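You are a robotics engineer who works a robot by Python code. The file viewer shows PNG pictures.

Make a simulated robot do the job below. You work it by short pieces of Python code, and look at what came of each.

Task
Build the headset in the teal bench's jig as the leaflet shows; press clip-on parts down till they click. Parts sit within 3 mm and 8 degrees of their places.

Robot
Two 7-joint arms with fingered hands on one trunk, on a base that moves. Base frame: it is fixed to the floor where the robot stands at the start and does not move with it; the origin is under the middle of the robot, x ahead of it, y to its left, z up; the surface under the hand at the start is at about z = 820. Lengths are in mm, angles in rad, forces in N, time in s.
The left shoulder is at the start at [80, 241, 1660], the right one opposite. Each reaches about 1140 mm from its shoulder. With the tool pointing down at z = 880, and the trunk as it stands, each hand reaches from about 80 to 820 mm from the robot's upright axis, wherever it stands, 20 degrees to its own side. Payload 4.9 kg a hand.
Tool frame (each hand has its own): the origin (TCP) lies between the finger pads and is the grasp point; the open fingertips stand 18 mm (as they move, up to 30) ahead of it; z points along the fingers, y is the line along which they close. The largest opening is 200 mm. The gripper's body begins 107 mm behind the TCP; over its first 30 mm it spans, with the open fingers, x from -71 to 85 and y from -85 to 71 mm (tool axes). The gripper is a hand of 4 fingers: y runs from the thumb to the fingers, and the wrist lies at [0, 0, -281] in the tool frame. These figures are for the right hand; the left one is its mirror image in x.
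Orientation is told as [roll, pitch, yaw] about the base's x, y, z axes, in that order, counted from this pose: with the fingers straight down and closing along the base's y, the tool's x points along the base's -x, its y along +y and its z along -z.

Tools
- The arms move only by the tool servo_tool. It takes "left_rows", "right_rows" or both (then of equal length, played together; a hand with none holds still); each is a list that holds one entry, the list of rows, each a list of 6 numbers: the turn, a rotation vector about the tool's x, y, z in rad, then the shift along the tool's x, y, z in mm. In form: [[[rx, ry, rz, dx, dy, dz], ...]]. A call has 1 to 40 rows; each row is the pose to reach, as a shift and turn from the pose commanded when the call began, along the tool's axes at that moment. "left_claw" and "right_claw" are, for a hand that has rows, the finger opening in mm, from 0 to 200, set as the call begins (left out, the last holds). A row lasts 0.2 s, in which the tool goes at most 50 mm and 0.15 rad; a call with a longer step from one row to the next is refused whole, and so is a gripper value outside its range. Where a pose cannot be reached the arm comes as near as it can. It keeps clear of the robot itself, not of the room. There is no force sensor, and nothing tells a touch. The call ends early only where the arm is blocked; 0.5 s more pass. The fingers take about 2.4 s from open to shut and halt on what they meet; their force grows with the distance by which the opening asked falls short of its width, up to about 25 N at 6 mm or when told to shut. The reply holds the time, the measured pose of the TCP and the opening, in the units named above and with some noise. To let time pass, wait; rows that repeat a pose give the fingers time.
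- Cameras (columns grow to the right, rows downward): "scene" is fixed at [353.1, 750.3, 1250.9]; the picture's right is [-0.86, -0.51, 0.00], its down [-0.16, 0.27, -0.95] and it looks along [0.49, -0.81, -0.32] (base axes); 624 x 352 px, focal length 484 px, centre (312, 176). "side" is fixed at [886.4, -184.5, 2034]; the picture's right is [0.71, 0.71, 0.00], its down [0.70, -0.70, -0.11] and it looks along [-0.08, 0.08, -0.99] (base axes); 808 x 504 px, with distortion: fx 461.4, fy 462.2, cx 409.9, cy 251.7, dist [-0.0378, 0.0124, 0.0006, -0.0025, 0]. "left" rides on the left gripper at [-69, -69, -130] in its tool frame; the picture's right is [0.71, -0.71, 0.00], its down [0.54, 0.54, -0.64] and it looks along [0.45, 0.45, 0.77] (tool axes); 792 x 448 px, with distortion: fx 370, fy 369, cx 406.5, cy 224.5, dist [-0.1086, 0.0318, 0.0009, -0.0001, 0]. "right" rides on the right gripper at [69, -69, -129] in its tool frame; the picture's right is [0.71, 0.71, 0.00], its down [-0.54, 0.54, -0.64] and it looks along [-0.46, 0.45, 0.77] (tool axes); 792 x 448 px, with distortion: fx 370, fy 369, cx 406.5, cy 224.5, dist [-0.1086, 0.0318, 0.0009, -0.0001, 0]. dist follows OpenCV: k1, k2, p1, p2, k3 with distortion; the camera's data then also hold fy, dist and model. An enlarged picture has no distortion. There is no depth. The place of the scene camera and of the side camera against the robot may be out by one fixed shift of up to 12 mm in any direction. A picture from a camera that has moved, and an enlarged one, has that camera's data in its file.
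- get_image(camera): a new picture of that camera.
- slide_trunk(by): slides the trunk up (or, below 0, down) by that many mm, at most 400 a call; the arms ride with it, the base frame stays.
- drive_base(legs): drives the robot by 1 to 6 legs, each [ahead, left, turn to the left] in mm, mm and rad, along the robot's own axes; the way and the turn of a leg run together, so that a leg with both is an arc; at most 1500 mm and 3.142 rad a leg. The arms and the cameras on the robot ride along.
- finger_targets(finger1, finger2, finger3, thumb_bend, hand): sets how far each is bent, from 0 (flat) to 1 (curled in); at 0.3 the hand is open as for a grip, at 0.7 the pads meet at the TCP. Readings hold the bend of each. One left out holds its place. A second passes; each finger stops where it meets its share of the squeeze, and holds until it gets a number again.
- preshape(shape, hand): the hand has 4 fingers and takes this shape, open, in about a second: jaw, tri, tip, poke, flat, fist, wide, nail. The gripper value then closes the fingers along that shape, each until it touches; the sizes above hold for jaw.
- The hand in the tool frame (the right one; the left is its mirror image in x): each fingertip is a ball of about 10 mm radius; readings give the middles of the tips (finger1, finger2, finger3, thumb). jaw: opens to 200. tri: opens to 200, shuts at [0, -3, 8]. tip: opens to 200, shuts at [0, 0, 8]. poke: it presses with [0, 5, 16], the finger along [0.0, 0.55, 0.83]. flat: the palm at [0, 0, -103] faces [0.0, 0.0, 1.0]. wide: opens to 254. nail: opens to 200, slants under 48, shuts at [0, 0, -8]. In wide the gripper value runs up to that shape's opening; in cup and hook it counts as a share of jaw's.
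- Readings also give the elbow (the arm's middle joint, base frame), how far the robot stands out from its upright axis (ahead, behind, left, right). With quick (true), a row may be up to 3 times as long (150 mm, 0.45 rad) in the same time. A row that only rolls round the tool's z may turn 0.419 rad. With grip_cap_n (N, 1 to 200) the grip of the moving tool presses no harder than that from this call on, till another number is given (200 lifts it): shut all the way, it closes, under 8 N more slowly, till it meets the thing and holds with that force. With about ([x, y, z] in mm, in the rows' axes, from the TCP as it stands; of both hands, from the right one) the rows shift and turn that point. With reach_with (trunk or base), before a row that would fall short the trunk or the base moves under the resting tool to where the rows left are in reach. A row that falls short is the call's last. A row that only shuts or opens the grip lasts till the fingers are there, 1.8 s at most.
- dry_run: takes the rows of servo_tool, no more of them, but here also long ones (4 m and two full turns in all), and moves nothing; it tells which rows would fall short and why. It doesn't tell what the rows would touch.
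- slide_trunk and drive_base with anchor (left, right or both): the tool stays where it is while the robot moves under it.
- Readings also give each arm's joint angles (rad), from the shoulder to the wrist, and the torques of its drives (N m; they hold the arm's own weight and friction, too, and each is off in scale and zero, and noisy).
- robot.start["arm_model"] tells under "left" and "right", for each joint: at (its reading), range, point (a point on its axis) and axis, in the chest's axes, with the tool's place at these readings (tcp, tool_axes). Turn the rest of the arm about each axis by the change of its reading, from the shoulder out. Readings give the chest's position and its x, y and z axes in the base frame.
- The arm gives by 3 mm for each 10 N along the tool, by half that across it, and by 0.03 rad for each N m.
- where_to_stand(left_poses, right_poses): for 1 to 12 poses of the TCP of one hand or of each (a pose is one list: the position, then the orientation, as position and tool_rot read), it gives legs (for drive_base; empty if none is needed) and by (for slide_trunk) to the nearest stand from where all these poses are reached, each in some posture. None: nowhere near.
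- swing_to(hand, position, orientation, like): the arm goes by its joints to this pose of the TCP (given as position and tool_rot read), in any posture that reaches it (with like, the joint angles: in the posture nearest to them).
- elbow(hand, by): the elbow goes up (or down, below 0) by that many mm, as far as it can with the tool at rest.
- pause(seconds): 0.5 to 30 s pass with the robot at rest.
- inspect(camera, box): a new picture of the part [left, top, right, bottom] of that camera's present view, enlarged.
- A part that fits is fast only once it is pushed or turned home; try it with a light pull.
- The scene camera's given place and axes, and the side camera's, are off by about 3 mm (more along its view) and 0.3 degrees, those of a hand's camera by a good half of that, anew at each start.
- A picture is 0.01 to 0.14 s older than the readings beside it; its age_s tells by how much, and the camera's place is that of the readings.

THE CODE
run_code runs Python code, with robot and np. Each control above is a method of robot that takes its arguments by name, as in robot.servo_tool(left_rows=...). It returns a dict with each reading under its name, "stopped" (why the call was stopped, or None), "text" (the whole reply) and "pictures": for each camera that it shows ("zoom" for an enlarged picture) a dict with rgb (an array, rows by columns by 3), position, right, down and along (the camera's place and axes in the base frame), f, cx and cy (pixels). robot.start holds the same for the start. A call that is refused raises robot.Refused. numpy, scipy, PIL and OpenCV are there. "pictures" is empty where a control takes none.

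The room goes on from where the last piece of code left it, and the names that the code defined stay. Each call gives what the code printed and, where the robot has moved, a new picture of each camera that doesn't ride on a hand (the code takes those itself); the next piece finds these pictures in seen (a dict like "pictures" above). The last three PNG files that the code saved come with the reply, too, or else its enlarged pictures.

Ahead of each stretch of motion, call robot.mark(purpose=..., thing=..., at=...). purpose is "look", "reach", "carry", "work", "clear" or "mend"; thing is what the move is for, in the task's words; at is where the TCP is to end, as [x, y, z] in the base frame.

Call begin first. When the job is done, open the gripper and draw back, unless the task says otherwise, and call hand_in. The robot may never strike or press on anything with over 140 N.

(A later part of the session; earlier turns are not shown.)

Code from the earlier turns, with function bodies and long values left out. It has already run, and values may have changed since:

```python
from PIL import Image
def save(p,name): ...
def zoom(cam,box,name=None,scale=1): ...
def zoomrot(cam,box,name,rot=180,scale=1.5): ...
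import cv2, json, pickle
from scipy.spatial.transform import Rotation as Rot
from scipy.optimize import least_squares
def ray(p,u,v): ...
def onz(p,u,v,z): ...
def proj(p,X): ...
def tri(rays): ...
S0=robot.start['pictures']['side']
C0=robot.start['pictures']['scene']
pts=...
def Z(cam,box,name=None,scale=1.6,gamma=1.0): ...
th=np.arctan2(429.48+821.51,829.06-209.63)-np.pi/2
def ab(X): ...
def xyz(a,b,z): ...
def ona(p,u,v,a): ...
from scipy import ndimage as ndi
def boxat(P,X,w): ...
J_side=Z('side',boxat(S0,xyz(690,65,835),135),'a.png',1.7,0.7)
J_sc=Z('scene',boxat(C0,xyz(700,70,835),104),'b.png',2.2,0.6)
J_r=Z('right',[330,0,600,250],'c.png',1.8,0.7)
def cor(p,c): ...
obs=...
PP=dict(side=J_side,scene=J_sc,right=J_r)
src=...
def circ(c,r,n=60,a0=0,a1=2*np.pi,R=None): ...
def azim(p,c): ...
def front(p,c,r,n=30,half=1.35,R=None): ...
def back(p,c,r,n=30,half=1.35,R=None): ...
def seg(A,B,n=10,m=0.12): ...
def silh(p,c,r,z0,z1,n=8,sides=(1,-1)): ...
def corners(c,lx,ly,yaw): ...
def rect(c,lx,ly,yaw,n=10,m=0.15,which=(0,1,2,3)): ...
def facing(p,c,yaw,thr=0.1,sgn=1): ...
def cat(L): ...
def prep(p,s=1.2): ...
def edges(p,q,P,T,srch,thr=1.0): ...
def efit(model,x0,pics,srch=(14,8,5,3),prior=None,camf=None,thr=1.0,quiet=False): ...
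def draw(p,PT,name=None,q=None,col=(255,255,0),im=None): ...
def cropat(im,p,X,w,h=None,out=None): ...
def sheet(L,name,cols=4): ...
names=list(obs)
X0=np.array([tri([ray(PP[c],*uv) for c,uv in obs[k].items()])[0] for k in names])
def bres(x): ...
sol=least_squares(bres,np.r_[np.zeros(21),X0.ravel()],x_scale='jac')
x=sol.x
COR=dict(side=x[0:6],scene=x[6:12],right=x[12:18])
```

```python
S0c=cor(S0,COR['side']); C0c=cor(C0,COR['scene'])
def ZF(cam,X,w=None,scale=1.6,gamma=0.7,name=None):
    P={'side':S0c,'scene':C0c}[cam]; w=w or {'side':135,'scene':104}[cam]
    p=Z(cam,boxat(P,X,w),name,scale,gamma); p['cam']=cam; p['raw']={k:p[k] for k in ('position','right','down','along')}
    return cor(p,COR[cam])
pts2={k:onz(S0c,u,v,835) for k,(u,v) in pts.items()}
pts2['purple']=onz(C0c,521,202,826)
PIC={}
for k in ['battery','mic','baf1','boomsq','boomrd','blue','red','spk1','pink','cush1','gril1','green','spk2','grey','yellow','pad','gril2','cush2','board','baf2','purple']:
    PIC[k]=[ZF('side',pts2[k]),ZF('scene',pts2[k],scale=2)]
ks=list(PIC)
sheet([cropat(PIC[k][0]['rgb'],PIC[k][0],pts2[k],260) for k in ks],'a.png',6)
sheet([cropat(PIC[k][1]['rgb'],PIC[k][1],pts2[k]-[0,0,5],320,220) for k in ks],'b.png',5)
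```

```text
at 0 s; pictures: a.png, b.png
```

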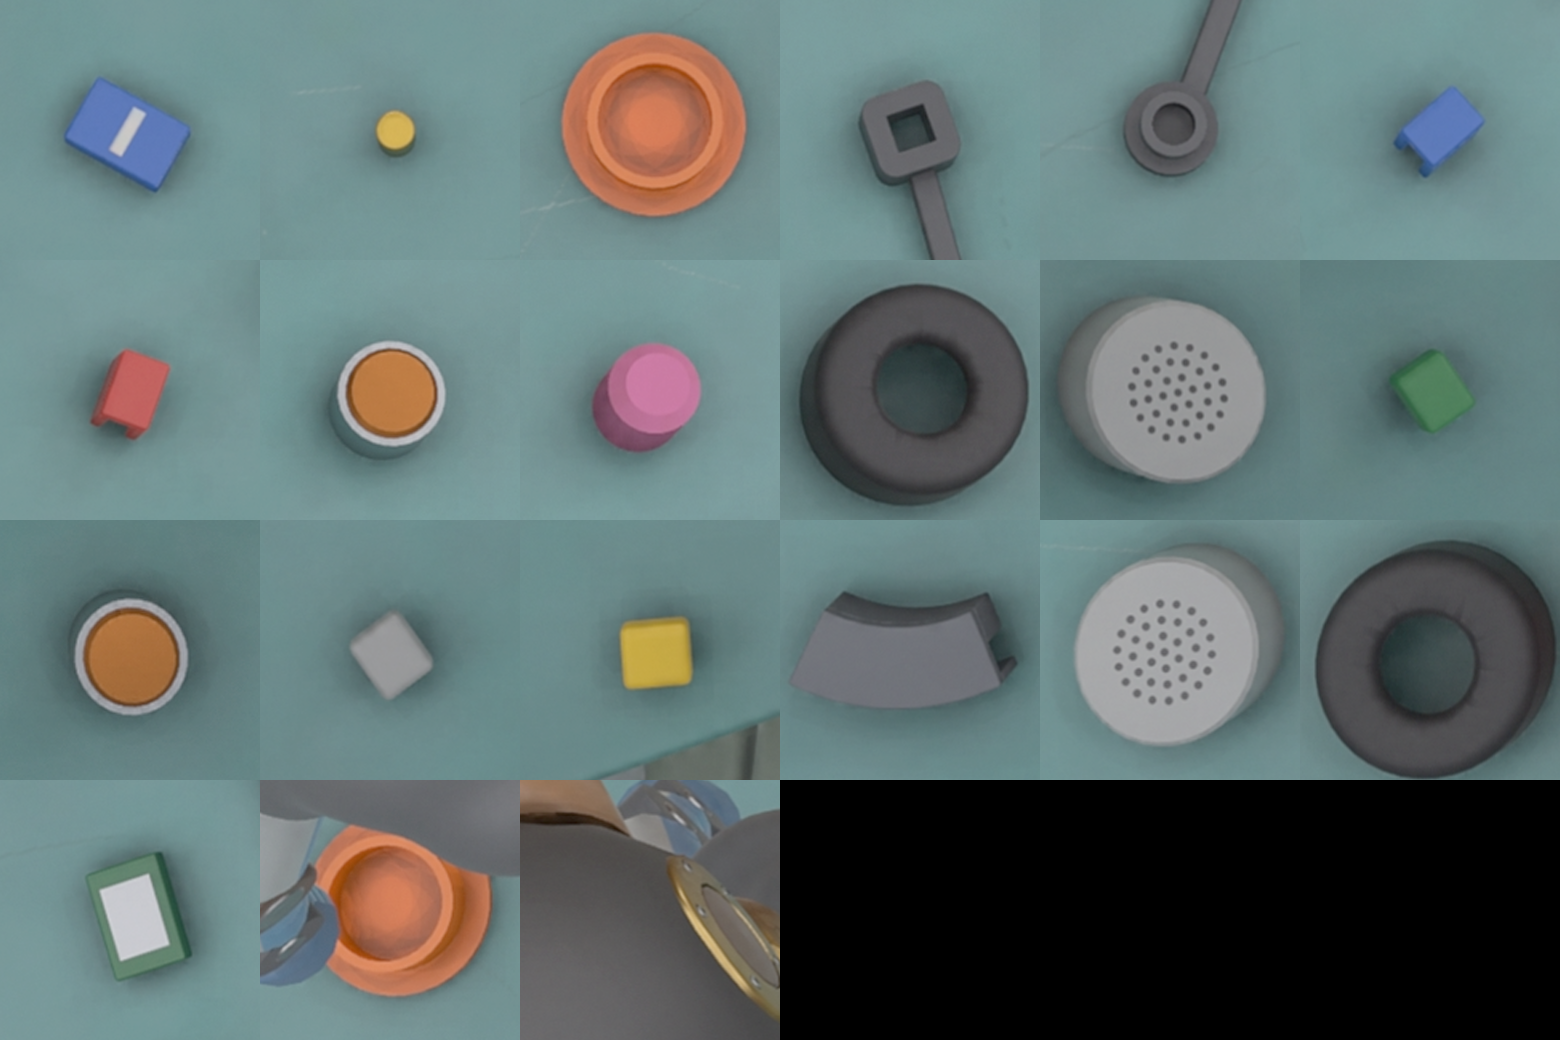

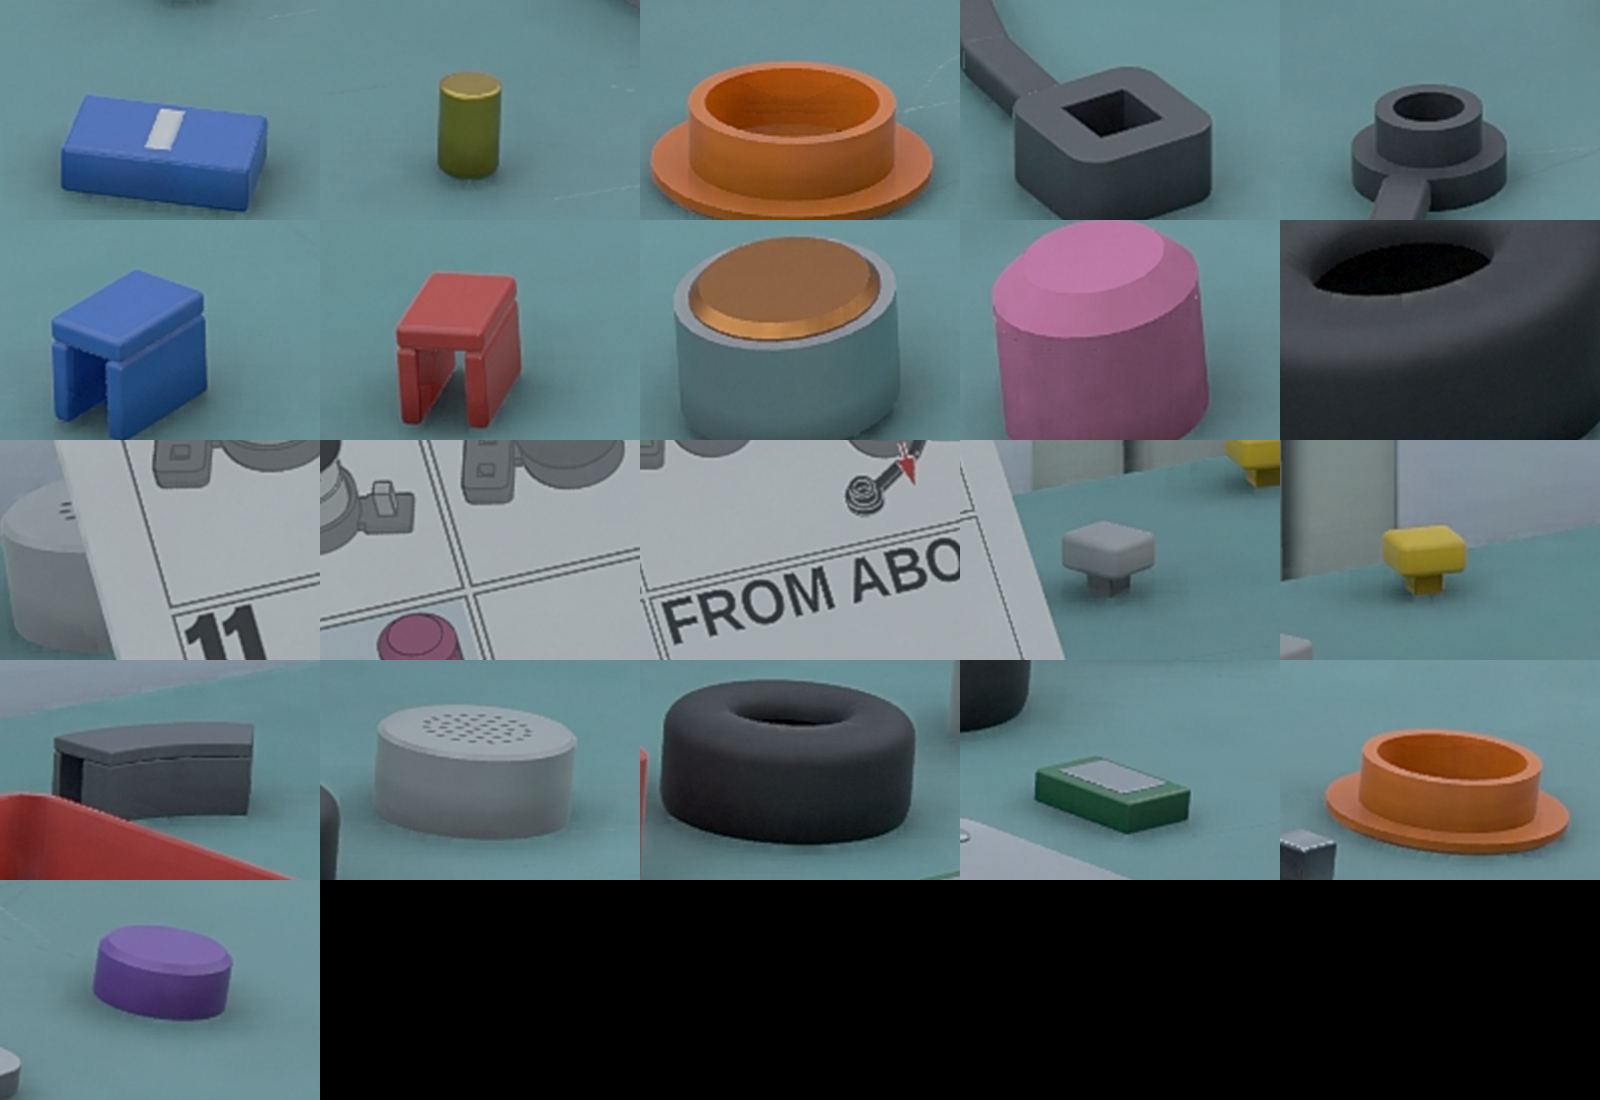

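```python
sd=dict(battery=(128,132),mic=(396,130),baf1=(654,120),boomsq=(912,127),boomrd=(1173,123),blue=(1443,126),red=(135,389),spk1=(391,392),pink=(657,380),cush1=(922,387),gril1=(1178,392),green=(1433,391),spk2=(132,657),grey=(391,656),yellow=(656,654),pad=(897,668),gril2=(1164,653),cush2=(1425,665),board=(134,918),baf2=(390,902))
sc=dict(battery=(165,129),mic=(470,84),baf1=(792,103),boomsq=(1113,113),boomrd=(1428,106),blue=(128,310),red=(457,305),spk1=(784,279),pink=(1094,256),grey=(1108,534),yellow=(1425,535),gril2=(477,728),board=(1112,777),baf2=(1452,755),purple=(165,946),cush2=(790,712))
def uvs(k,uv): return proj(PIC[k][0],pts2[k])[0]+[uv[0]%260-130,uv[1]%260-130]
def uvc(k,uv): return proj(PIC[k][1],pts2[k]-[0,0,5])[0]+[uv[0]%320-160,uv[1]%220-110]
TOP={}
for k in sd:
    if k in sc:
        X,e=tri([ray(PIC[k][0],*uvs(k,sd[k])),ray(PIC[k][1],*uvc(k,sc[k]))]); TOP[k]=X; print(k,ab(X),round(e[0]*2,2))
```

```text
battery [629.85 304.63 827.12] 0.05
mic [682.88 258.83 835.02] 0.32
baf1 [770.56 297.81 832.71] 1.11
boomsq [630.45 434.64 830.64] 0.5
boomrd [738.41 389.01 831.93] 1.38
blue [678.54 490.96 834.44] 1.13
red [749.27 530.81 834.62] 1.82
spk1 [633.11 560.22 837.19] 1.85
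pink [636.24 636.61 841.63] 2.05
grey [1102.29  141.86  833.41] 2.18
yellow [1157.29   61.12  833.62] 1.99
gril2 [ 967.21 -244.86  841.37] 1.27
cush2 [ 954.83 -142.25  844.07] 1.11
board [ 866.81 -122.74  827.42] 1.19
baf2 [ 762.83 -152.99  834.08] 0.65
at 0 s; pictures: none, as the robot has not moved
```

```python
def rawcam(p): 
    q={k:v for k,v in p.items()}; q.update(p.get('raw',{})); return q
OBS=[]  # (name,camkey,cam,uv,sigma)
for k,o in obs.items():
    for c,uv in o.items(): OBS.append((k,c,PP[c],np.array(uv,float),1.0))
for k in TOP:
    OBS.append((k,'side',rawcam(PIC[k][0]),uvs(k,sd[k]),1.2)); OBS.append((k,'scene',rawcam(PIC[k][1]),uvc(k,sc[k]),1.5))
names=list(obs)+list(TOP); ix={k:i for i,k in enumerate(names)}
X0=np.r_[x[21:].reshape(-1,3),np.array(list(TOP.values()))]
def bres(x):
    cs=dict(side=x[0:6],scene=x[6:12],right=x[12:18]); sh=x[18:21]; X=x[21:].reshape(-1,3); r=[]
    for k,c,p,uv,s in OBS: r+=list((proj(cor(p,cs[c]),X[ix[k]])[0]-uv)/s)
    r+=list((x[0:3]-sh)/3)+list((x[6:9]-sh)/3)+list(sh/5)+list(x[3:6]/0.004)+list(x[9:12]/0.004)+list(x[12:15]/1.5)+list(x[15:18]/0.003)
    r+=list((X[:8,2]-X[:8,2].mean())/0.1)+list((X[8:11,2]-X[8:11,2].mean())/0.1)
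    for a,b in (('baf1','baf2'),('red','blue'),('grey','yellow')): r.append((X[ix[a],2]-X[ix[b],2])/0.1)
    return np.array(r)
sol=least_squares(bres,np.r_[x[:21],X0.ravel()],x_scale='jac'); xb=sol.x
with np.printoptions(precision=4): print(xb[:21].reshape(-1,3)); 
print(np.abs(sol.fun).max(),sol.fun.std())
PT={k:X for k,X in zip(names,xb[21:].reshape(-1,3))}
COR=dict(side=xb[0:6],scene=xb[6:12],right=xb[12:18])
S0c=cor(S0,COR['side']); C0c=cor(C0,COR['scene'])
def recor(p): return cor(rawcam(p),COR[p['cam']])
for k in PIC: PIC[k]=[recor(p) for p in PIC[k]]
def isside(q): return q['position'][2]>1800
def m_cyl(x,q,i):  # x,y,ztop,zbot,r, rtop, zsh
    c=lambda z:[x[0],x[1],z]
    L=[circ(c(x[2]),x[5],40),front(q,c(x[6]),x[4],24)]
    if not isside(q): L+=[front(q,c(x[3]),x[4],20,1.1),silh(q,c(0),x[4],x[3],x[6])]
    else: L+=[back(q,c(x[6]),x[4],24)]
    return cat(L)
FIT={};ims=[]
for k,r,rt,dz in (('mic',5,4.6,0.4),('spk1',14,11,1.5),('pink',12.5,8.5,4),('gril2',23.5,22.3,1.2),('baf1',17.8,15,0)):
    T=PT[k]; xx=efit(m_cyl,[T[0],T[1],T[2],820+(2.5 if k=='baf1' else 0),r,rt,T[2]-dz],PIC[k],srch=(8,5,3)); FIT[k]=xx; print(k,ab([xx[0],xx[1],xx[2]]),xx[3:])
    for p in PIC[k]: ims.append(cropat(draw(p,m_cyl(xx,p,0)),p,T-[0,0,8],320,300))
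sheet(ims,'a.png',4)
```

```text
[[ -0.5771  -1.6632  -5.3604]
 [  0.0017   0.0005   0.0002]
 [  1.1247  -1.7082 -10.3137]
 [  0.0006   0.0004   0.0033]
 [ -0.0208   0.1285   0.5977]
 [ -0.0005   0.002   -0.0011]
 [  0.232   -1.4286  -6.6416]]
1.4041372035130166 0.4977770767178265
  fit n=188 med=0.31 px inl=0.98
mic [681.91 258.93 835.19] [820.06   5.09   5.15 835.04]
  fit n=173 med=0.52 px inl=0.93
spk1 [631.4  560.36 838.75] [819.49  12.91  11.35 836.83]
  fit n=185 med=0.34 px inl=0.97
pink [635.49 636.06 842.83] [819.87  12.92   8.96 838.8 ]
  fit n=186 med=0.25 px inl=0.92
gril2 [ 966.86 -244.64  840.25] [818.43  24.32  23.24 838.93]
  fit n=188 med=0.38 px inl=0.98
baf1 [769.54 297.95 833.23] [822.3   18.4   15.48 833.21]
at 0 s; pictures: a.png
```

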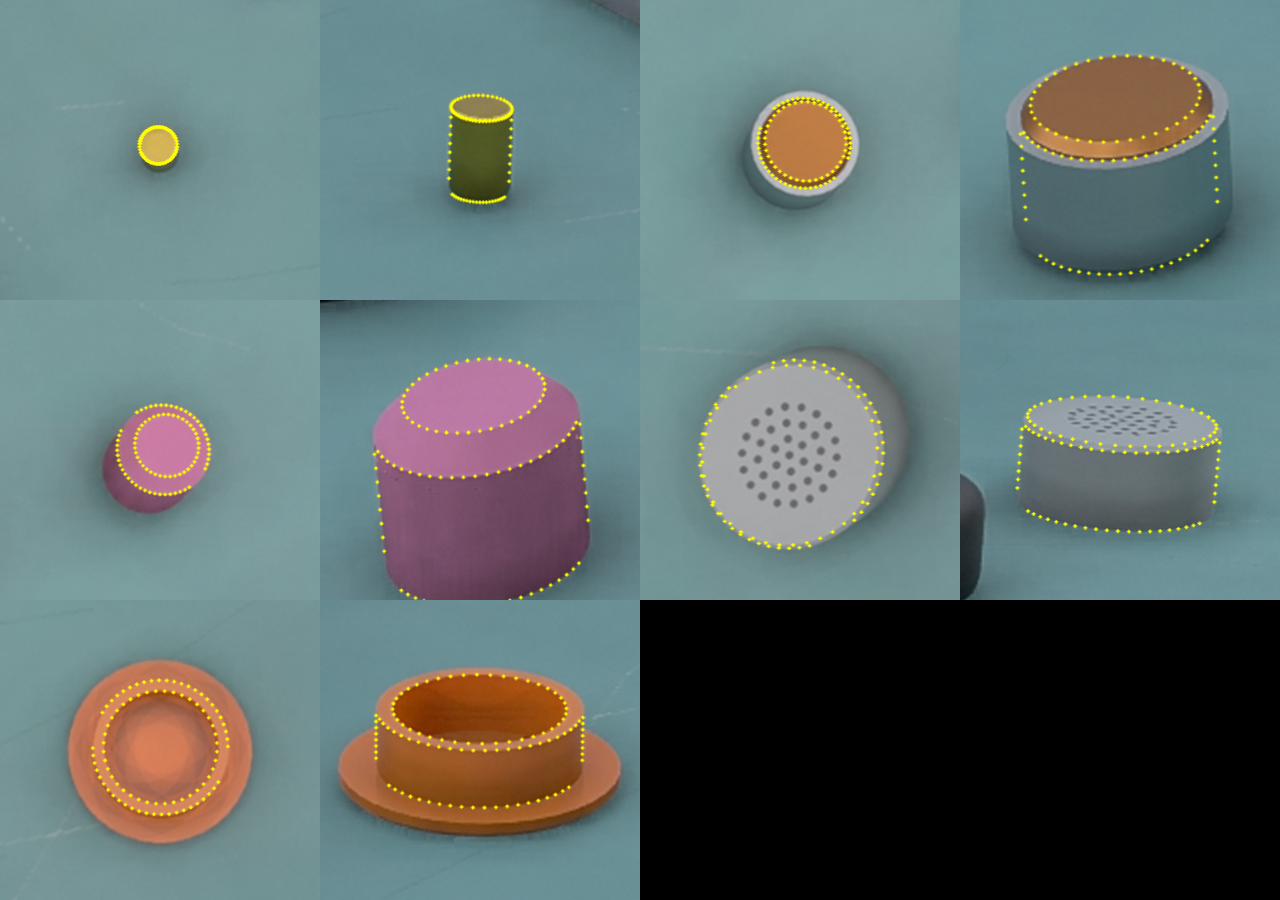

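```python
Jr1=cor(Z('right',[370,0,500,125],None,1.6,0.6),COR['right']); Jr2=cor(Z('right',[400,135,530,245],None,1.6,0.6),COR['right'])
Js=cor(J_side,COR['side']); Jc=cor(J_sc,COR['scene']); Jr=cor(J_r,COR['right'])
def m_cup(x,q,i): # x,y,ztop,ro,ri,zbot
    L=[circ([x[0],x[1],x[2]],x[3],50),circ([x[0],x[1],x[2]],x[4],50)]
    if q['position'][1]>600: L.append(front(q,[x[0],x[1],x[5]],x[3],20,0.8))
    return cat(L)
ims=[]
for k,uv,pics in (('cupL',(901,449),[Js,Jc,Jr2]),('cupR',(456,600),[Js,Jc,Jr1])):
    T=onz(Js,*uv,844); xx=efit(m_cup,[T[0],T[1],844,28.5,25.5,825],pics,srch=(6,4,3)); FIT[k]=xx; print(k,ab(xx[:3]),xx[3:])
    for p,w in zip(pics,(300,420,500)): ims.append(cropat(draw(p,m_cup(xx,p,0)),p,T-[0,0,8],w,w,450))
sheet(ims,'a.png',3)
dL=FIT['cupL'][:2]-FIT['cupR'][:2]; print(np.linalg.norm(dL),np.degrees(np.arctan2(dL[1],dL[0]))-90)
# holes
def m_holes(x,q,i): # x,y,z,yaw,pitch,size
    e=np.array([np.cos(x[3]),np.sin(x[3]),0])
    return cat([rect(np.array(x[:3])+e*x[4]*k,x[5],x[5],x[3],8) for k in (-1,0,1)])
xx=efit(m_holes,[*PT['h2'],th,24,9],[Js,Jc,Jr2],srch=(5,3,3)); FIT['holes']=xx; print('holes',ab(xx[:3]),np.degrees(xx[3]),xx[4:])
ims=[cropat(draw(p,m_holes(xx,p,0)),p,xx[:3],450,450) for p in (Js,Jc,Jr2)]
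def m_sq(x,q,i): return rect(x[:3],x[4],x[4],x[3],8)
xx=efit(m_sq,[*PT['post'],th,9],[Jc,Jr1],srch=(5,3,3)); FIT['post']=xx; print('post',ab(xx[:3]),np.degrees(xx[3]),xx[4:])
ims+=[cropat(draw(p,m_sq(xx,p,0)),p,xx[:3],225,225,450) for p in (Jc,Jr1)]
sheet(ims,'b.png',3)
Image.fromarray(Jr1['rgb']).save('c.png')
```

```text
fit n=307 med=0.76 px inl=0.70
cupL [712.13 116.3  844.53] [ 28.91  25.85 824.27]
  fit n=290 med=0.62 px inl=0.75
cupR [712.51  -3.53 844.35] [ 28.89  25.87 824.73]
119.83651848527423 -26.160513322481634
  fit n=288 med=0.60 px inl=0.82
holes [712.06 162.12 838.47] -26.19084321247245 [24.02  9.05]
  fit n=63 med=0.44 px inl=0.79
post [712.65 -47.45 849.98] -26.140778974599307 [9.04]
at 0 s; pictures: a.png, b.png, c.png
```

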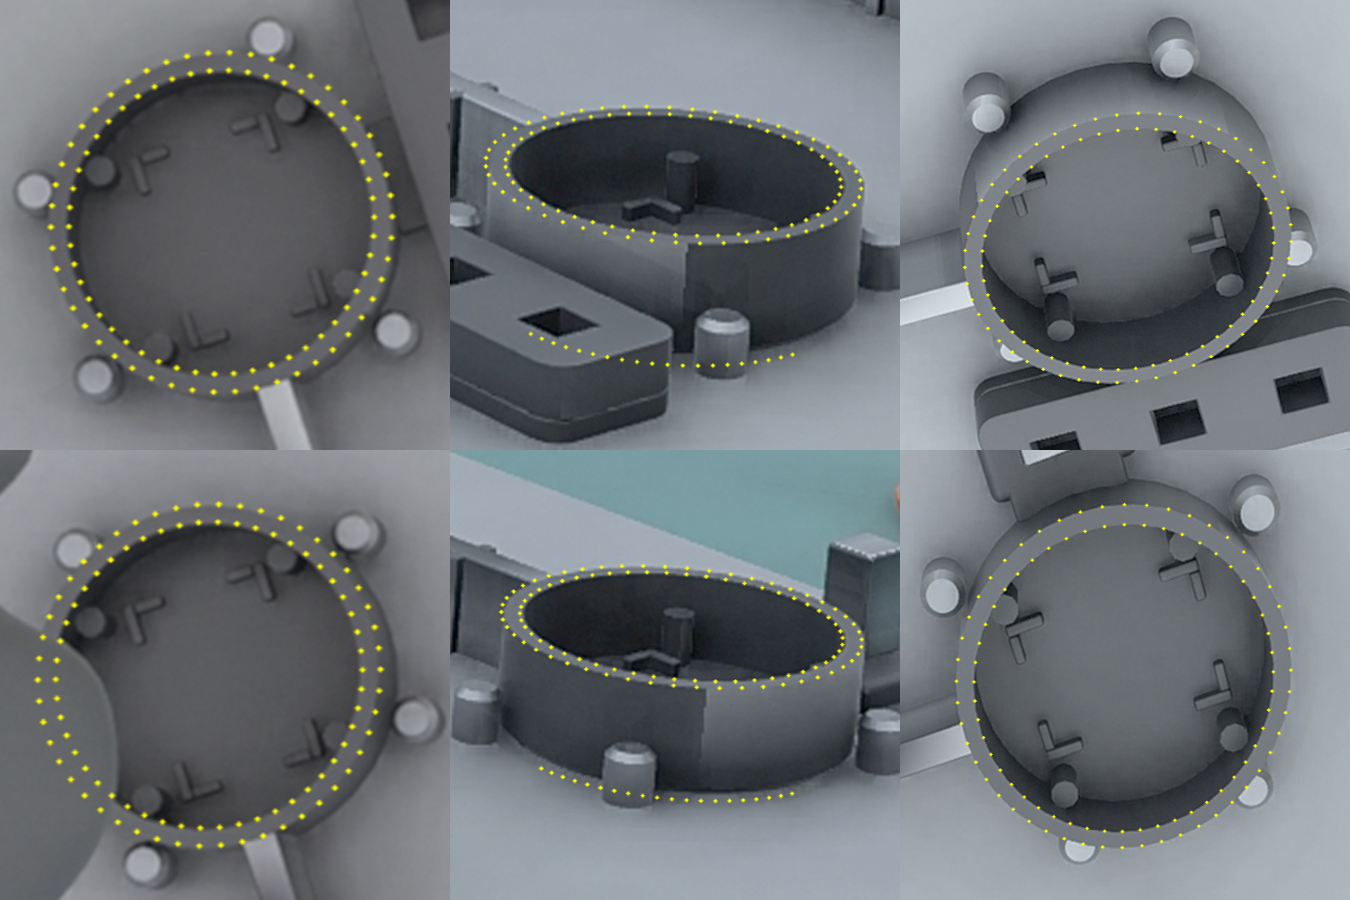

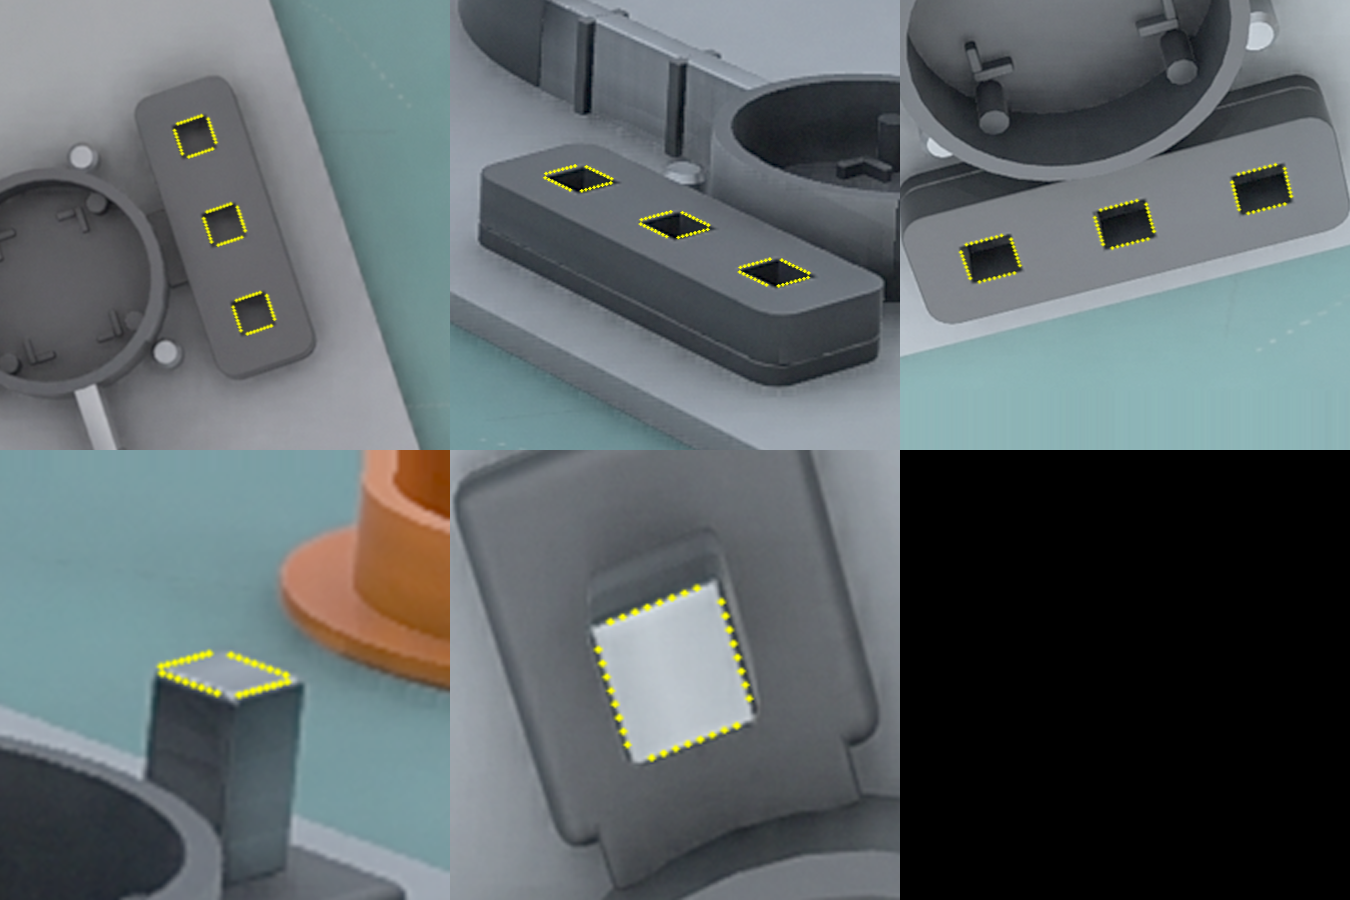

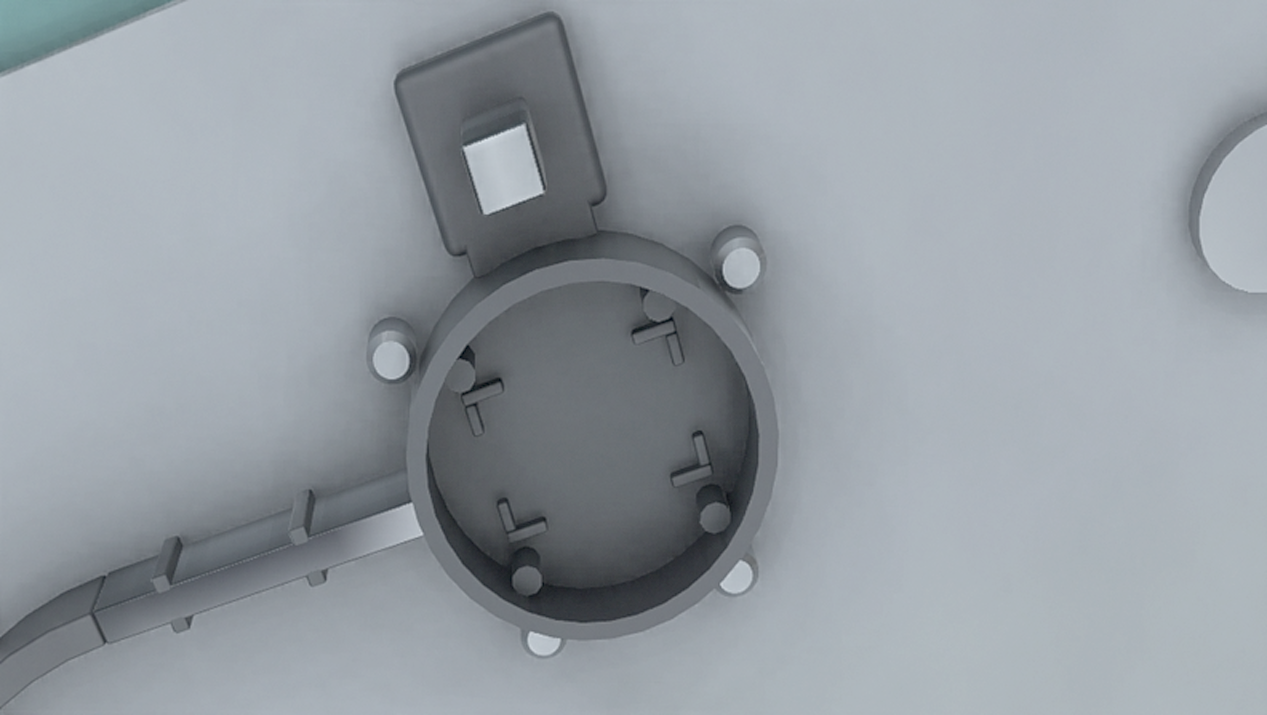

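```python
JY=np.radians(-26.17); JO=np.r_[(FIT['cupL'][:2]+FIT['cupR'][:2])/2,0]
EU=np.array([np.cos(JY),np.sin(JY),0]);EV=np.array([-np.sin(JY),np.cos(JY),0])
def uvz(X): X=np.array(X,float)-JO; return np.array([X@EU,X@EV,X[2]])
def jig(u,v,z): return JO+EU*u+EV*v+np.array([0,0,z])
print('inner post R', uvz(tri([ray(Js,413,686),ray(Jr1,461,374),ray(Jc,965,167)])[0]), uvz(tri([ray(Js,862,535),ray(Jc,477,297)])[0]))
for uv in [(714,515),(527,580),(657,303)]: print(uvz(onz(Jr1,*uv,837)))
print('guide',uvz(tri([ray(Js,436,681),ray(Jr1,468,400),ray(Jc,942,203)])[0]))
for uv in [(474,403),(669,337),(699,467),(516,526)]: print('inner corner',uvz(onz(Jr1,*uv,830.5)))
for uv in [(158,585),(297,538),(180,630),(318,584),(96,611),(106,641),(414,503),(421,536)]: print('rib',uvz(onz(Jr1,*uv,844)))
for uv in [(180,459),(317,420),(196,492),(333,456),(111,479),(120,503)]: print('ribL',uvz(onz(Jr2,*uv,844)))
print('ribtop',uvz(tri([ray(Jr1,160,583),ray(Jc,692,69)])[0]),uvz(tri([ray(Jr1,180,626),ray(Jc,660,76)])[0]))
Jb=ZF('side',jig(90,0,840),gamma=0.6)
def m_band(x,q,i):
    c=jig(x[0],x[1],x[2]); return cat([circ(c,x[3],50,JY-1.45,JY+1.45),circ(c,x[4],50,JY-1.45,JY+1.45)])
xx=efit(m_band,[80,0,844,62.5,57.5],[Jb,Jc,Jr],srch=(10,6,4,3)); print('band',xx)
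sheet([draw(p,m_band(xx,p,0))[::2,::2] for p in (Jb,Jc,Jr)],'a.png',2)
def m_box(x,q,i): # x,y,ztop,yaw,lx,ly,zbot
    L=[rect(x[:3],x[4],x[5],x[3],8)]
    if not isside(q): L.append(rect([x[0],x[1],x[6]],x[4],x[5],x[3],8,which=facing(q,x[:3],x[3],0.3)))
    return cat(L)
def yawfrom(k,p1,p2,z):
    A=onz(PIC[k][0],*uvs(k,p1),z);B=onz(PIC[k][0],*uvs(k,p2),z); return np.arctan2(*(B-A)[1::-1])
ims=[]
for k,p1,p2,lx,ly,z in (('battery',(100,78),(190,128),28,20,828),('board',(88,875),(118,979),28,20,828),('blue',(1402,127),(1452,87),19,13,835),('red',(102,413),(127,349),19,13,835),('grey',(349,648),(390,701),18,18,833),('yellow',(620,619),(691,616),18,18,833)):
    T=PT[k]; xx=efit(m_box,[T[0],T[1],T[2],yawfrom(k,p1,p2,z),lx,ly,820 if z!=833 else 826],PIC[k],srch=(6,4,3)); FIT[k]=xx; print(k,ab(xx[:3]),np.degrees(xx[3]-JY),xx[4:])
    for p in PIC[k]: ims.append(cropat(draw(p,m_box(xx,p,0)),p,T-[0,0,5],250,220,350))
sheet(ims,'b.png',4)
```

```text
inner post R [ 15.95 -77.07 838.11] [ 16.12  42.48 838.37]
[-15.89 -42.89 837.  ]
[ 16.13 -42.54 837.  ]
[-15.66 -76.76 837.  ]
guide [ 16.23 -71.93 832.43]
inner corner [ 15.96 -70.17 830.5 ]
inner corner [-16.14 -69.64 830.5 ]
inner corner [-15.54 -48.81 830.5 ]
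inner corner [ 15.69 -49.37 830.5 ]
rib [ 72.42 -63.8  844.  ]
rib [ 48.17 -63.57 844.  ]
rib [ 72.17 -55.75 844.  ]
rib [ 47.77 -55.53 844.  ]
rib [ 83.85 -63.14 844.  ]
rib [ 84.53 -58.   844.  ]
rib [ 28.57 -62.71 844.  ]
rib [ 29.3  -57.44 844.  ]
ribL [ 71.94  56.4  844.  ]
ribL [ 48.02  56.19 844.  ]
ribL [ 71.77  63.76 844.  ]
ribL [ 47.76  64.04 844.  ]
ribL [ 84.26  56.58 844.  ]
ribL [ 84.65  61.81 844.  ]
ribtop [ 71.96 -63.91 843.  ] [ 72.08 -56.09 842.97]
  fit n=230 med=1.15 px inl=0.61
band [ 79.28   0.7  844.17  62.21  58.83]
  fit n=72 med=0.30 px inl=0.89
battery [628.68 304.83 827.25] 42.04652757651334 [ 29.21  19.4  819.92]
  fit n=80 med=0.15 px inl=0.88
board [ 866.3  -122.79  826.02] -0.5077420631321082 [ 28.87  19.82 818.97]
  fit n=79 med=0.31 px inl=0.92
blue [676.89 490.97 836.12] 112.3889375992269 [ 19.6   13.51 820.11]
  fit n=79 med=0.44 px inl=0.80
red [747.63 530.64 836.03] 140.46028995828829 [ 19.48  13.16 819.98]
  fit n=79 med=0.33 px inl=0.95
grey [1101.24  142.13  832.69] 17.143710933607593 [ 18.57  16.48 825.55]
Traceback (most recent call last):
  File "code19", line 26, in <module>
    T=PT[k]; xx=efit(m_box,[T[0],T[1],T[2],yawfrom(k,p1,p2,z),lx,ly,820 if z!=833 else 826],PIC[k],srch=(6,4,3)); FIT[k]=xx; print(k,ab(xx[:3]),np.degrees(xx[3]-JY),xx[4:])
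                ~~~~^^^^^^^^^^^^^^^^^^^^^^^^^^^^^^^^^^^^^^^^^^^^^^^^^^^^^^^^^^^^^^^^^^^^^^^^^^^^^^^^^^^^^^^^^^^^
ValueError: operands could not be broadcast together with shapes (48,2) (40,2)
at 0 s; pictures: a.png
```

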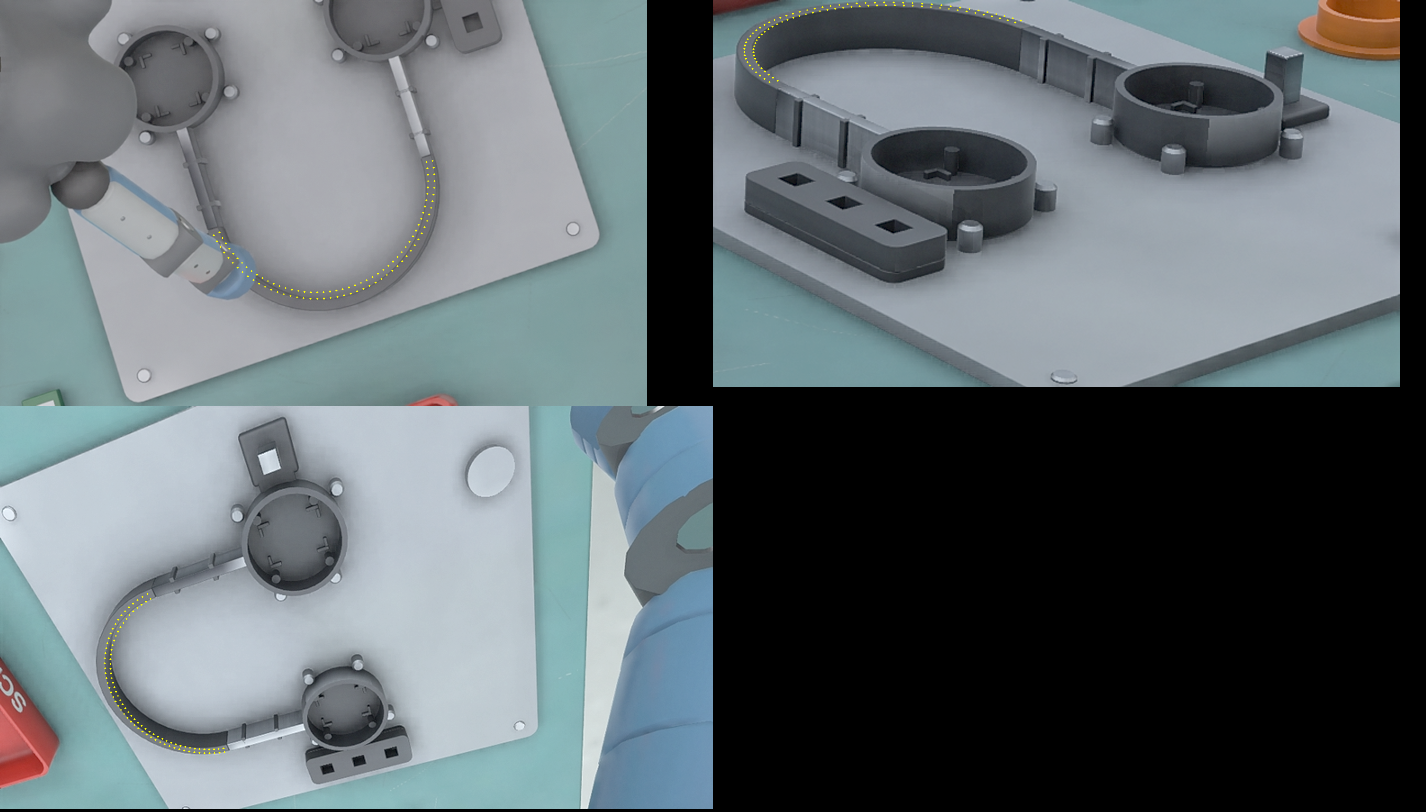

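```python
xx=efit(m_band,[84.5,0,844,62.5,57.5],[Jb,Jc,Jr],srch=(6,4,3)); print('band',xx); FIT['band']=xx
ims2=[draw(p,m_band(xx,p,0))[::2,::2] for p in (Jb,Jr)]
def mk_box(x0,pics):
    W=[facing(p,x0[:3],x0[3],0.3) for p in pics]
    def m(x,q,i):
        L=[rect(x[:3],x[4],x[5],x[3],8)]
        if not isside(q): L.append(rect([x[0],x[1],x[6]],x[4],x[5],x[3],8,which=W[i]))
        return cat(L)
    return m
T=PT['yellow']; x0=[*T,yawfrom('yellow',(620,619),(691,616),833),18,18,826]; m=mk_box(x0,PIC['yellow']); xx=efit(m,x0,PIC['yellow'],srch=(6,4,3)); FIT['yellow']=xx; print('yellow',ab(xx[:3]),np.degrees(xx[3]-JY),xx[4:])
for p in PIC['yellow']: ims.append(cropat(draw(p,m(xx,p,1)),p,T-[0,0,5],250,220,350))
sheet(ims,'a.png',4)
ims=[]
# green, spk2, gril1, cushions: overhead only at known heights
def fixz(model,x0,pics,free,**kw):
    x0=np.array(x0,float)
    def full(y): x=x0.copy(); x[list(free)]=y; return x
    return full(efit(lambda y,q,i:model(full(y),q,i),x0[list(free)],pics,**kw))
p=PIC['green'][0]; T=onz(p,*uvs('green',sd['green']),832.5)
xx=fixz(m_box,[*T,yawfrom('green',(1392,383),(1432,433),833),18,18,826],[p],(0,1,3,4,5),srch=(6,4,3)); FIT['green']=xx; print('green',ab(xx[:3]),np.degrees(xx[3]-JY),xx[4:])
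ims.append(cropat(draw(p,m_box(xx,p,0)),p,T,250,250,350))
def m_spk(x,q,i): # x,y,z0,r,h
    L=[circ([x[0],x[1],x[2]+x[4]],x[3],40),circ([x[0],x[1],x[2]+x[4]],13,40)] if isside(q) else [front(q,[x[0],x[1],x[2]+x[4]],x[3],30,2),silh(q,x[:3],x[3],x[2],x[2]+x[4]),front(q,x[:3],x[3],20,1)]
    return cat(L)
xx=efit(m_spk,[*FIT['spk1'][:2],820,15,17],PIC['spk1'],srch=(5,4,3)); print('spk1',ab(xx[:3]),xx[3:]); FIT['spk1']=xx
p=PIC['spk1'][1]; ims.append(cropat(draw(p,m_spk(xx,p,0)),p,xx[:3]+[0,0,8],300,300,350))
p=PIC['spk2'][0]; T=onz(p,*uvs('spk2',sd['spk2']),838); xx=fixz(m_spk,[T[0],T[1],819.5,15,17],[p],(0,1,3),srch=(5,4,3)); FIT['spk2']=xx; print('spk2',ab(xx[:3]),xx[3:])
ims.append(cropat(draw(p,m_spk(xx,p,0)),p,T,250,250,350))
p=PIC['gril1'][0]; T=onz(p,*uvs('gril1',sd['gril1']),841.5); xx=fixz(m_cyl,[*T,819.5,24.3,23.2,840.3],[p],(0,1,4,5),srch=(5,4,3)); FIT['gril1']=xx; print('gril1',ab(xx[:3]),xx[3:])
ims.append(cropat(draw(p,m_cyl(xx,p,0)),p,T,250,250,350))
def m_baf(x,q,i): # x,y,z0,rf,hf,ro,ri,h
    c=lambda h:[x[0],x[1],x[2]+h]
    L=[circ(c(x[7]),x[5],40),circ(c(x[7]),x[6],40),front(q,c(x[4]),x[3],40,3.1 if isside(q) else 2)]
    if not isside(q): L.append(front(q,c(0),x[3],20,1))
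    return cat(L)
for k in ('baf1','baf2'):
    xx=efit(m_baf,[*PT[k][:2],820,25,2,18.4,15.5,13],PIC[k],srch=(5,4,3)); FIT[k]=xx; print(k,ab(xx[:3]),xx[3:])
    p=PIC[k][1]; ims.append(cropat(draw(p,m_baf(xx,p,0)),p,xx[:3]+[0,0,8],300,300,350))
def m_cush(x,q,i): # x,y,z0,r
    if isside(q): return cat([back(q,[x[0],x[1],x[2]+x[4]],x[3],30,1.5),front(q,[x[0],x[1],x[2]+3],x[3],30,1.5)])
    return cat([silh(q,x[:3],x[3],x[2]+5,x[2]+18)])
for k in ('cush1','cush2'):
    T=onz(PIC[k][0],*uvs(k,sd[k]),843); xx=fixz(m_cush,[T[0],T[1],820,29,20],PIC[k],(0,1,3),srch=(10,6,4,3)); FIT[k]=xx; print(k,ab(xx[:3]),xx[3:])
    for p in PIC[k]: ims.append(cropat(draw(p,cat([m_cush(xx,p,0),circ([xx[0],xx[1],846],21)])),p,xx[:3]+[0,0,12],440 if p is PIC['cush1'][1] else 300,None,350))
p=PIC['purple'][1]; T=onz(p,*uvc('purple',sc['purple']),830); xx=fixz(m_cyl,[*T,819.7,11,10,829],[p],(0,1,2,4,5,6),srch=(8,5,4,3)); FIT['purple']=xx; print('purple',ab(xx[:3]),xx[3:])
ims.append(cropat(draw(p,m_cyl(xx,p,0)),p,T,250,250,350))
sheet(ims,'b.png',4); sheet(ims2,'c.png',2)
```

```text
fit n=264 med=0.53 px inl=0.79
band [ 85.    -0.42 843.83  62.23  56.73]
  fit n=71 med=0.19 px inl=0.89
yellow [1156.48   61.35  832.61] 75.86963086121052 [ 18.15  17.29 825.46]
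  fit n=28 med=0.16 px inl=0.93
green [1129.04  540.26  832.5 ] 14.15522770958924 [ 19.25  18.18 826.  ]
  fit n=146 med=0.52 px inl=0.86
spk1 [631.36 560.26 819.32] [14.89 17.47]
  fit n=80 med=0.18 px inl=1.00
spk2 [1136.94  308.78  819.5 ] [14.99 17.  ]
  fit n=88 med=0.66 px inl=0.77
gril1 [1130.06  641.36  841.5 ] [819.5   24.26  23.86 840.3 ]
  fit n=260 med=0.40 px inl=0.98
baf1 [769.55 297.99 819.86] [25.2   2.46 18.47 15.49 13.38]
  fit n=238 med=0.16 px inl=0.99
baf2 [ 762.88 -154.17  819.4 ] [25.14  2.54 18.46 15.49 13.52]
  fit n=76 med=0.36 px inl=0.79
cush1 [734.78 623.83 820.  ] [29.78 20.  ]
  fit n=76 med=0.27 px inl=0.99
cush2 [ 954.67 -142.47  820.  ] [29.75 20.  ]
  fit n=99 med=0.08 px inl=0.99
purple [ 598.82 -138.5   830.59] [819.7   11.84  10.35 829.06]
at 0 s; pictures: a.png, b.png, c.png
```

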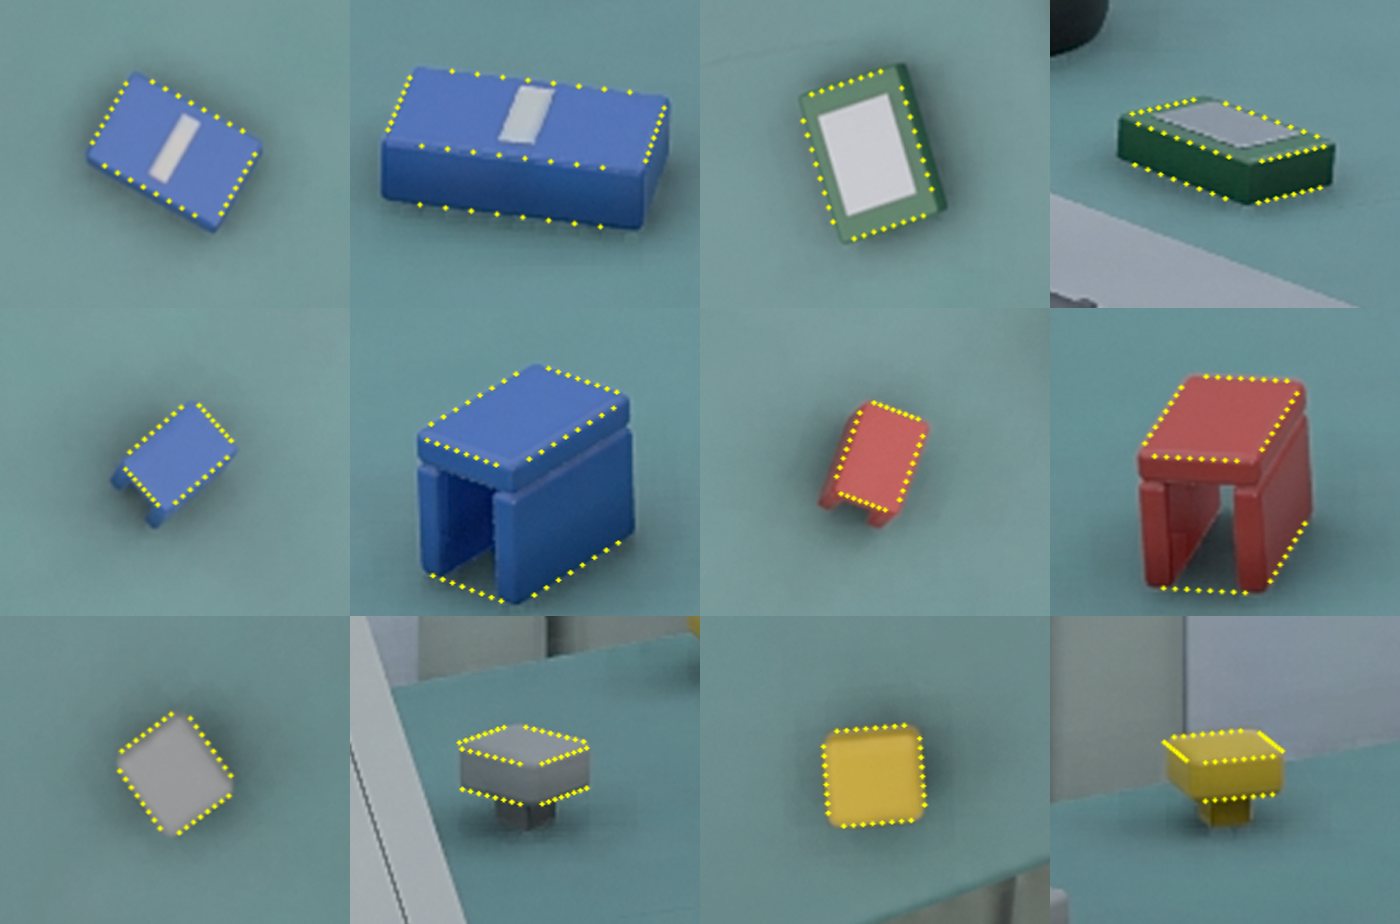

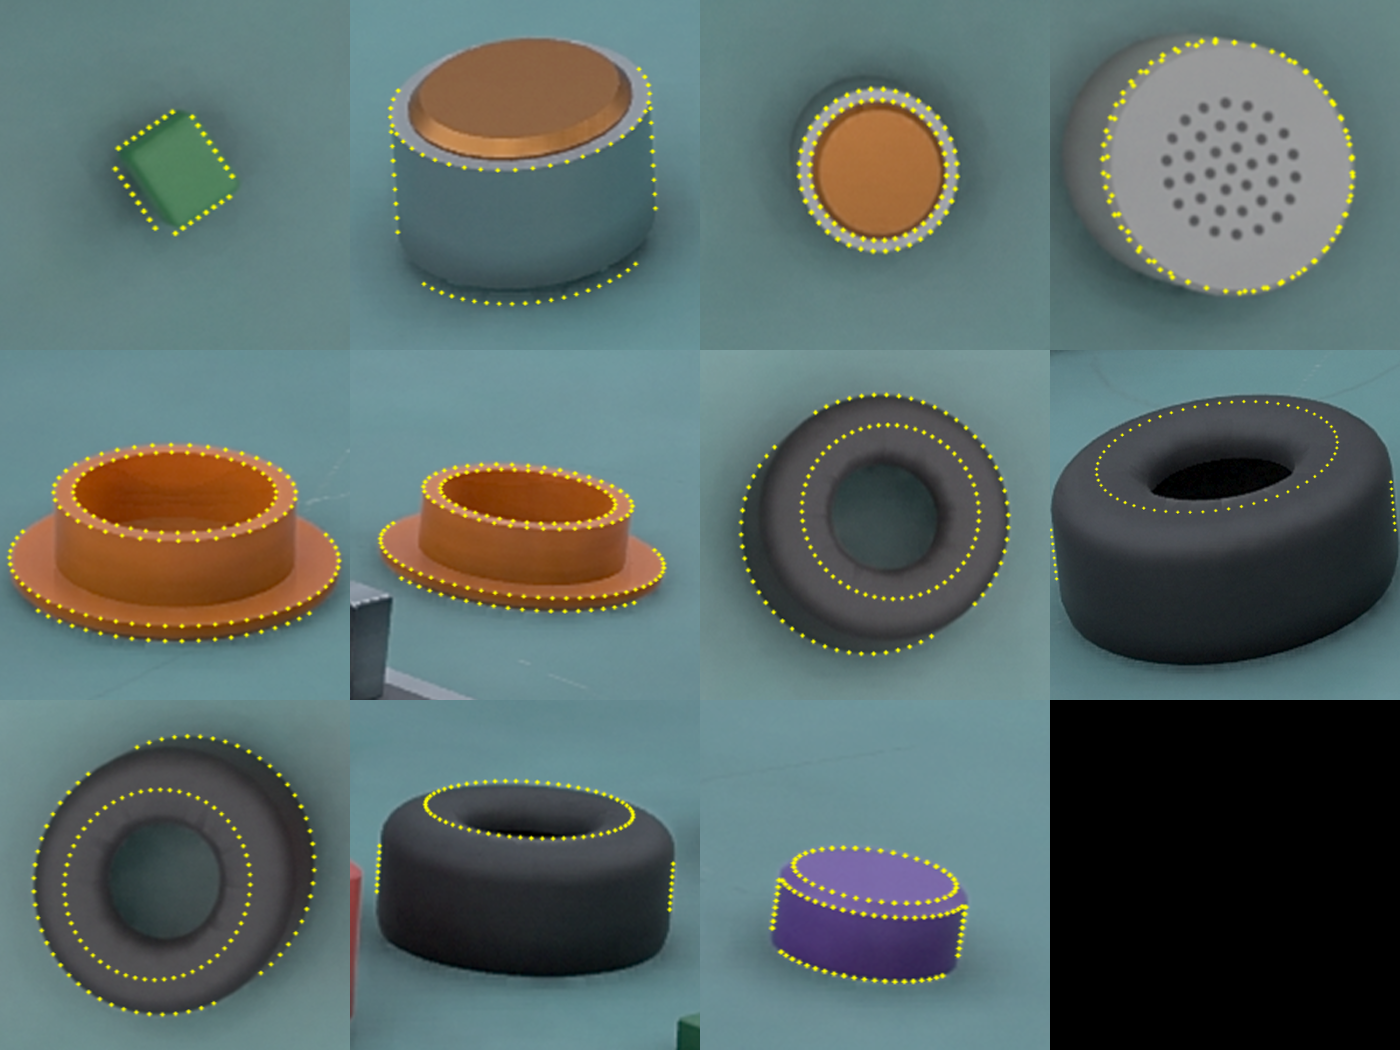

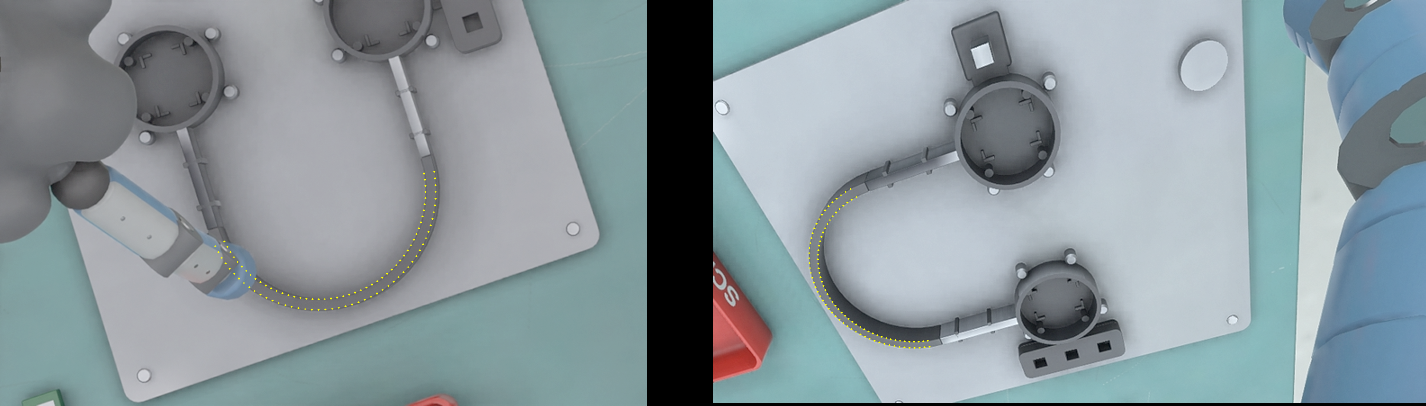

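```python
Z('scene',[120,60,224,160],'a.png',2,0.7)
Z('scene',[385,5,525,135],'b.png',2,0.7)
Z('left',[205,275,337,385],'c.png',1.6,0.7)
```

```text
at 0 s; pictures: a.png, b.png, c.png
```

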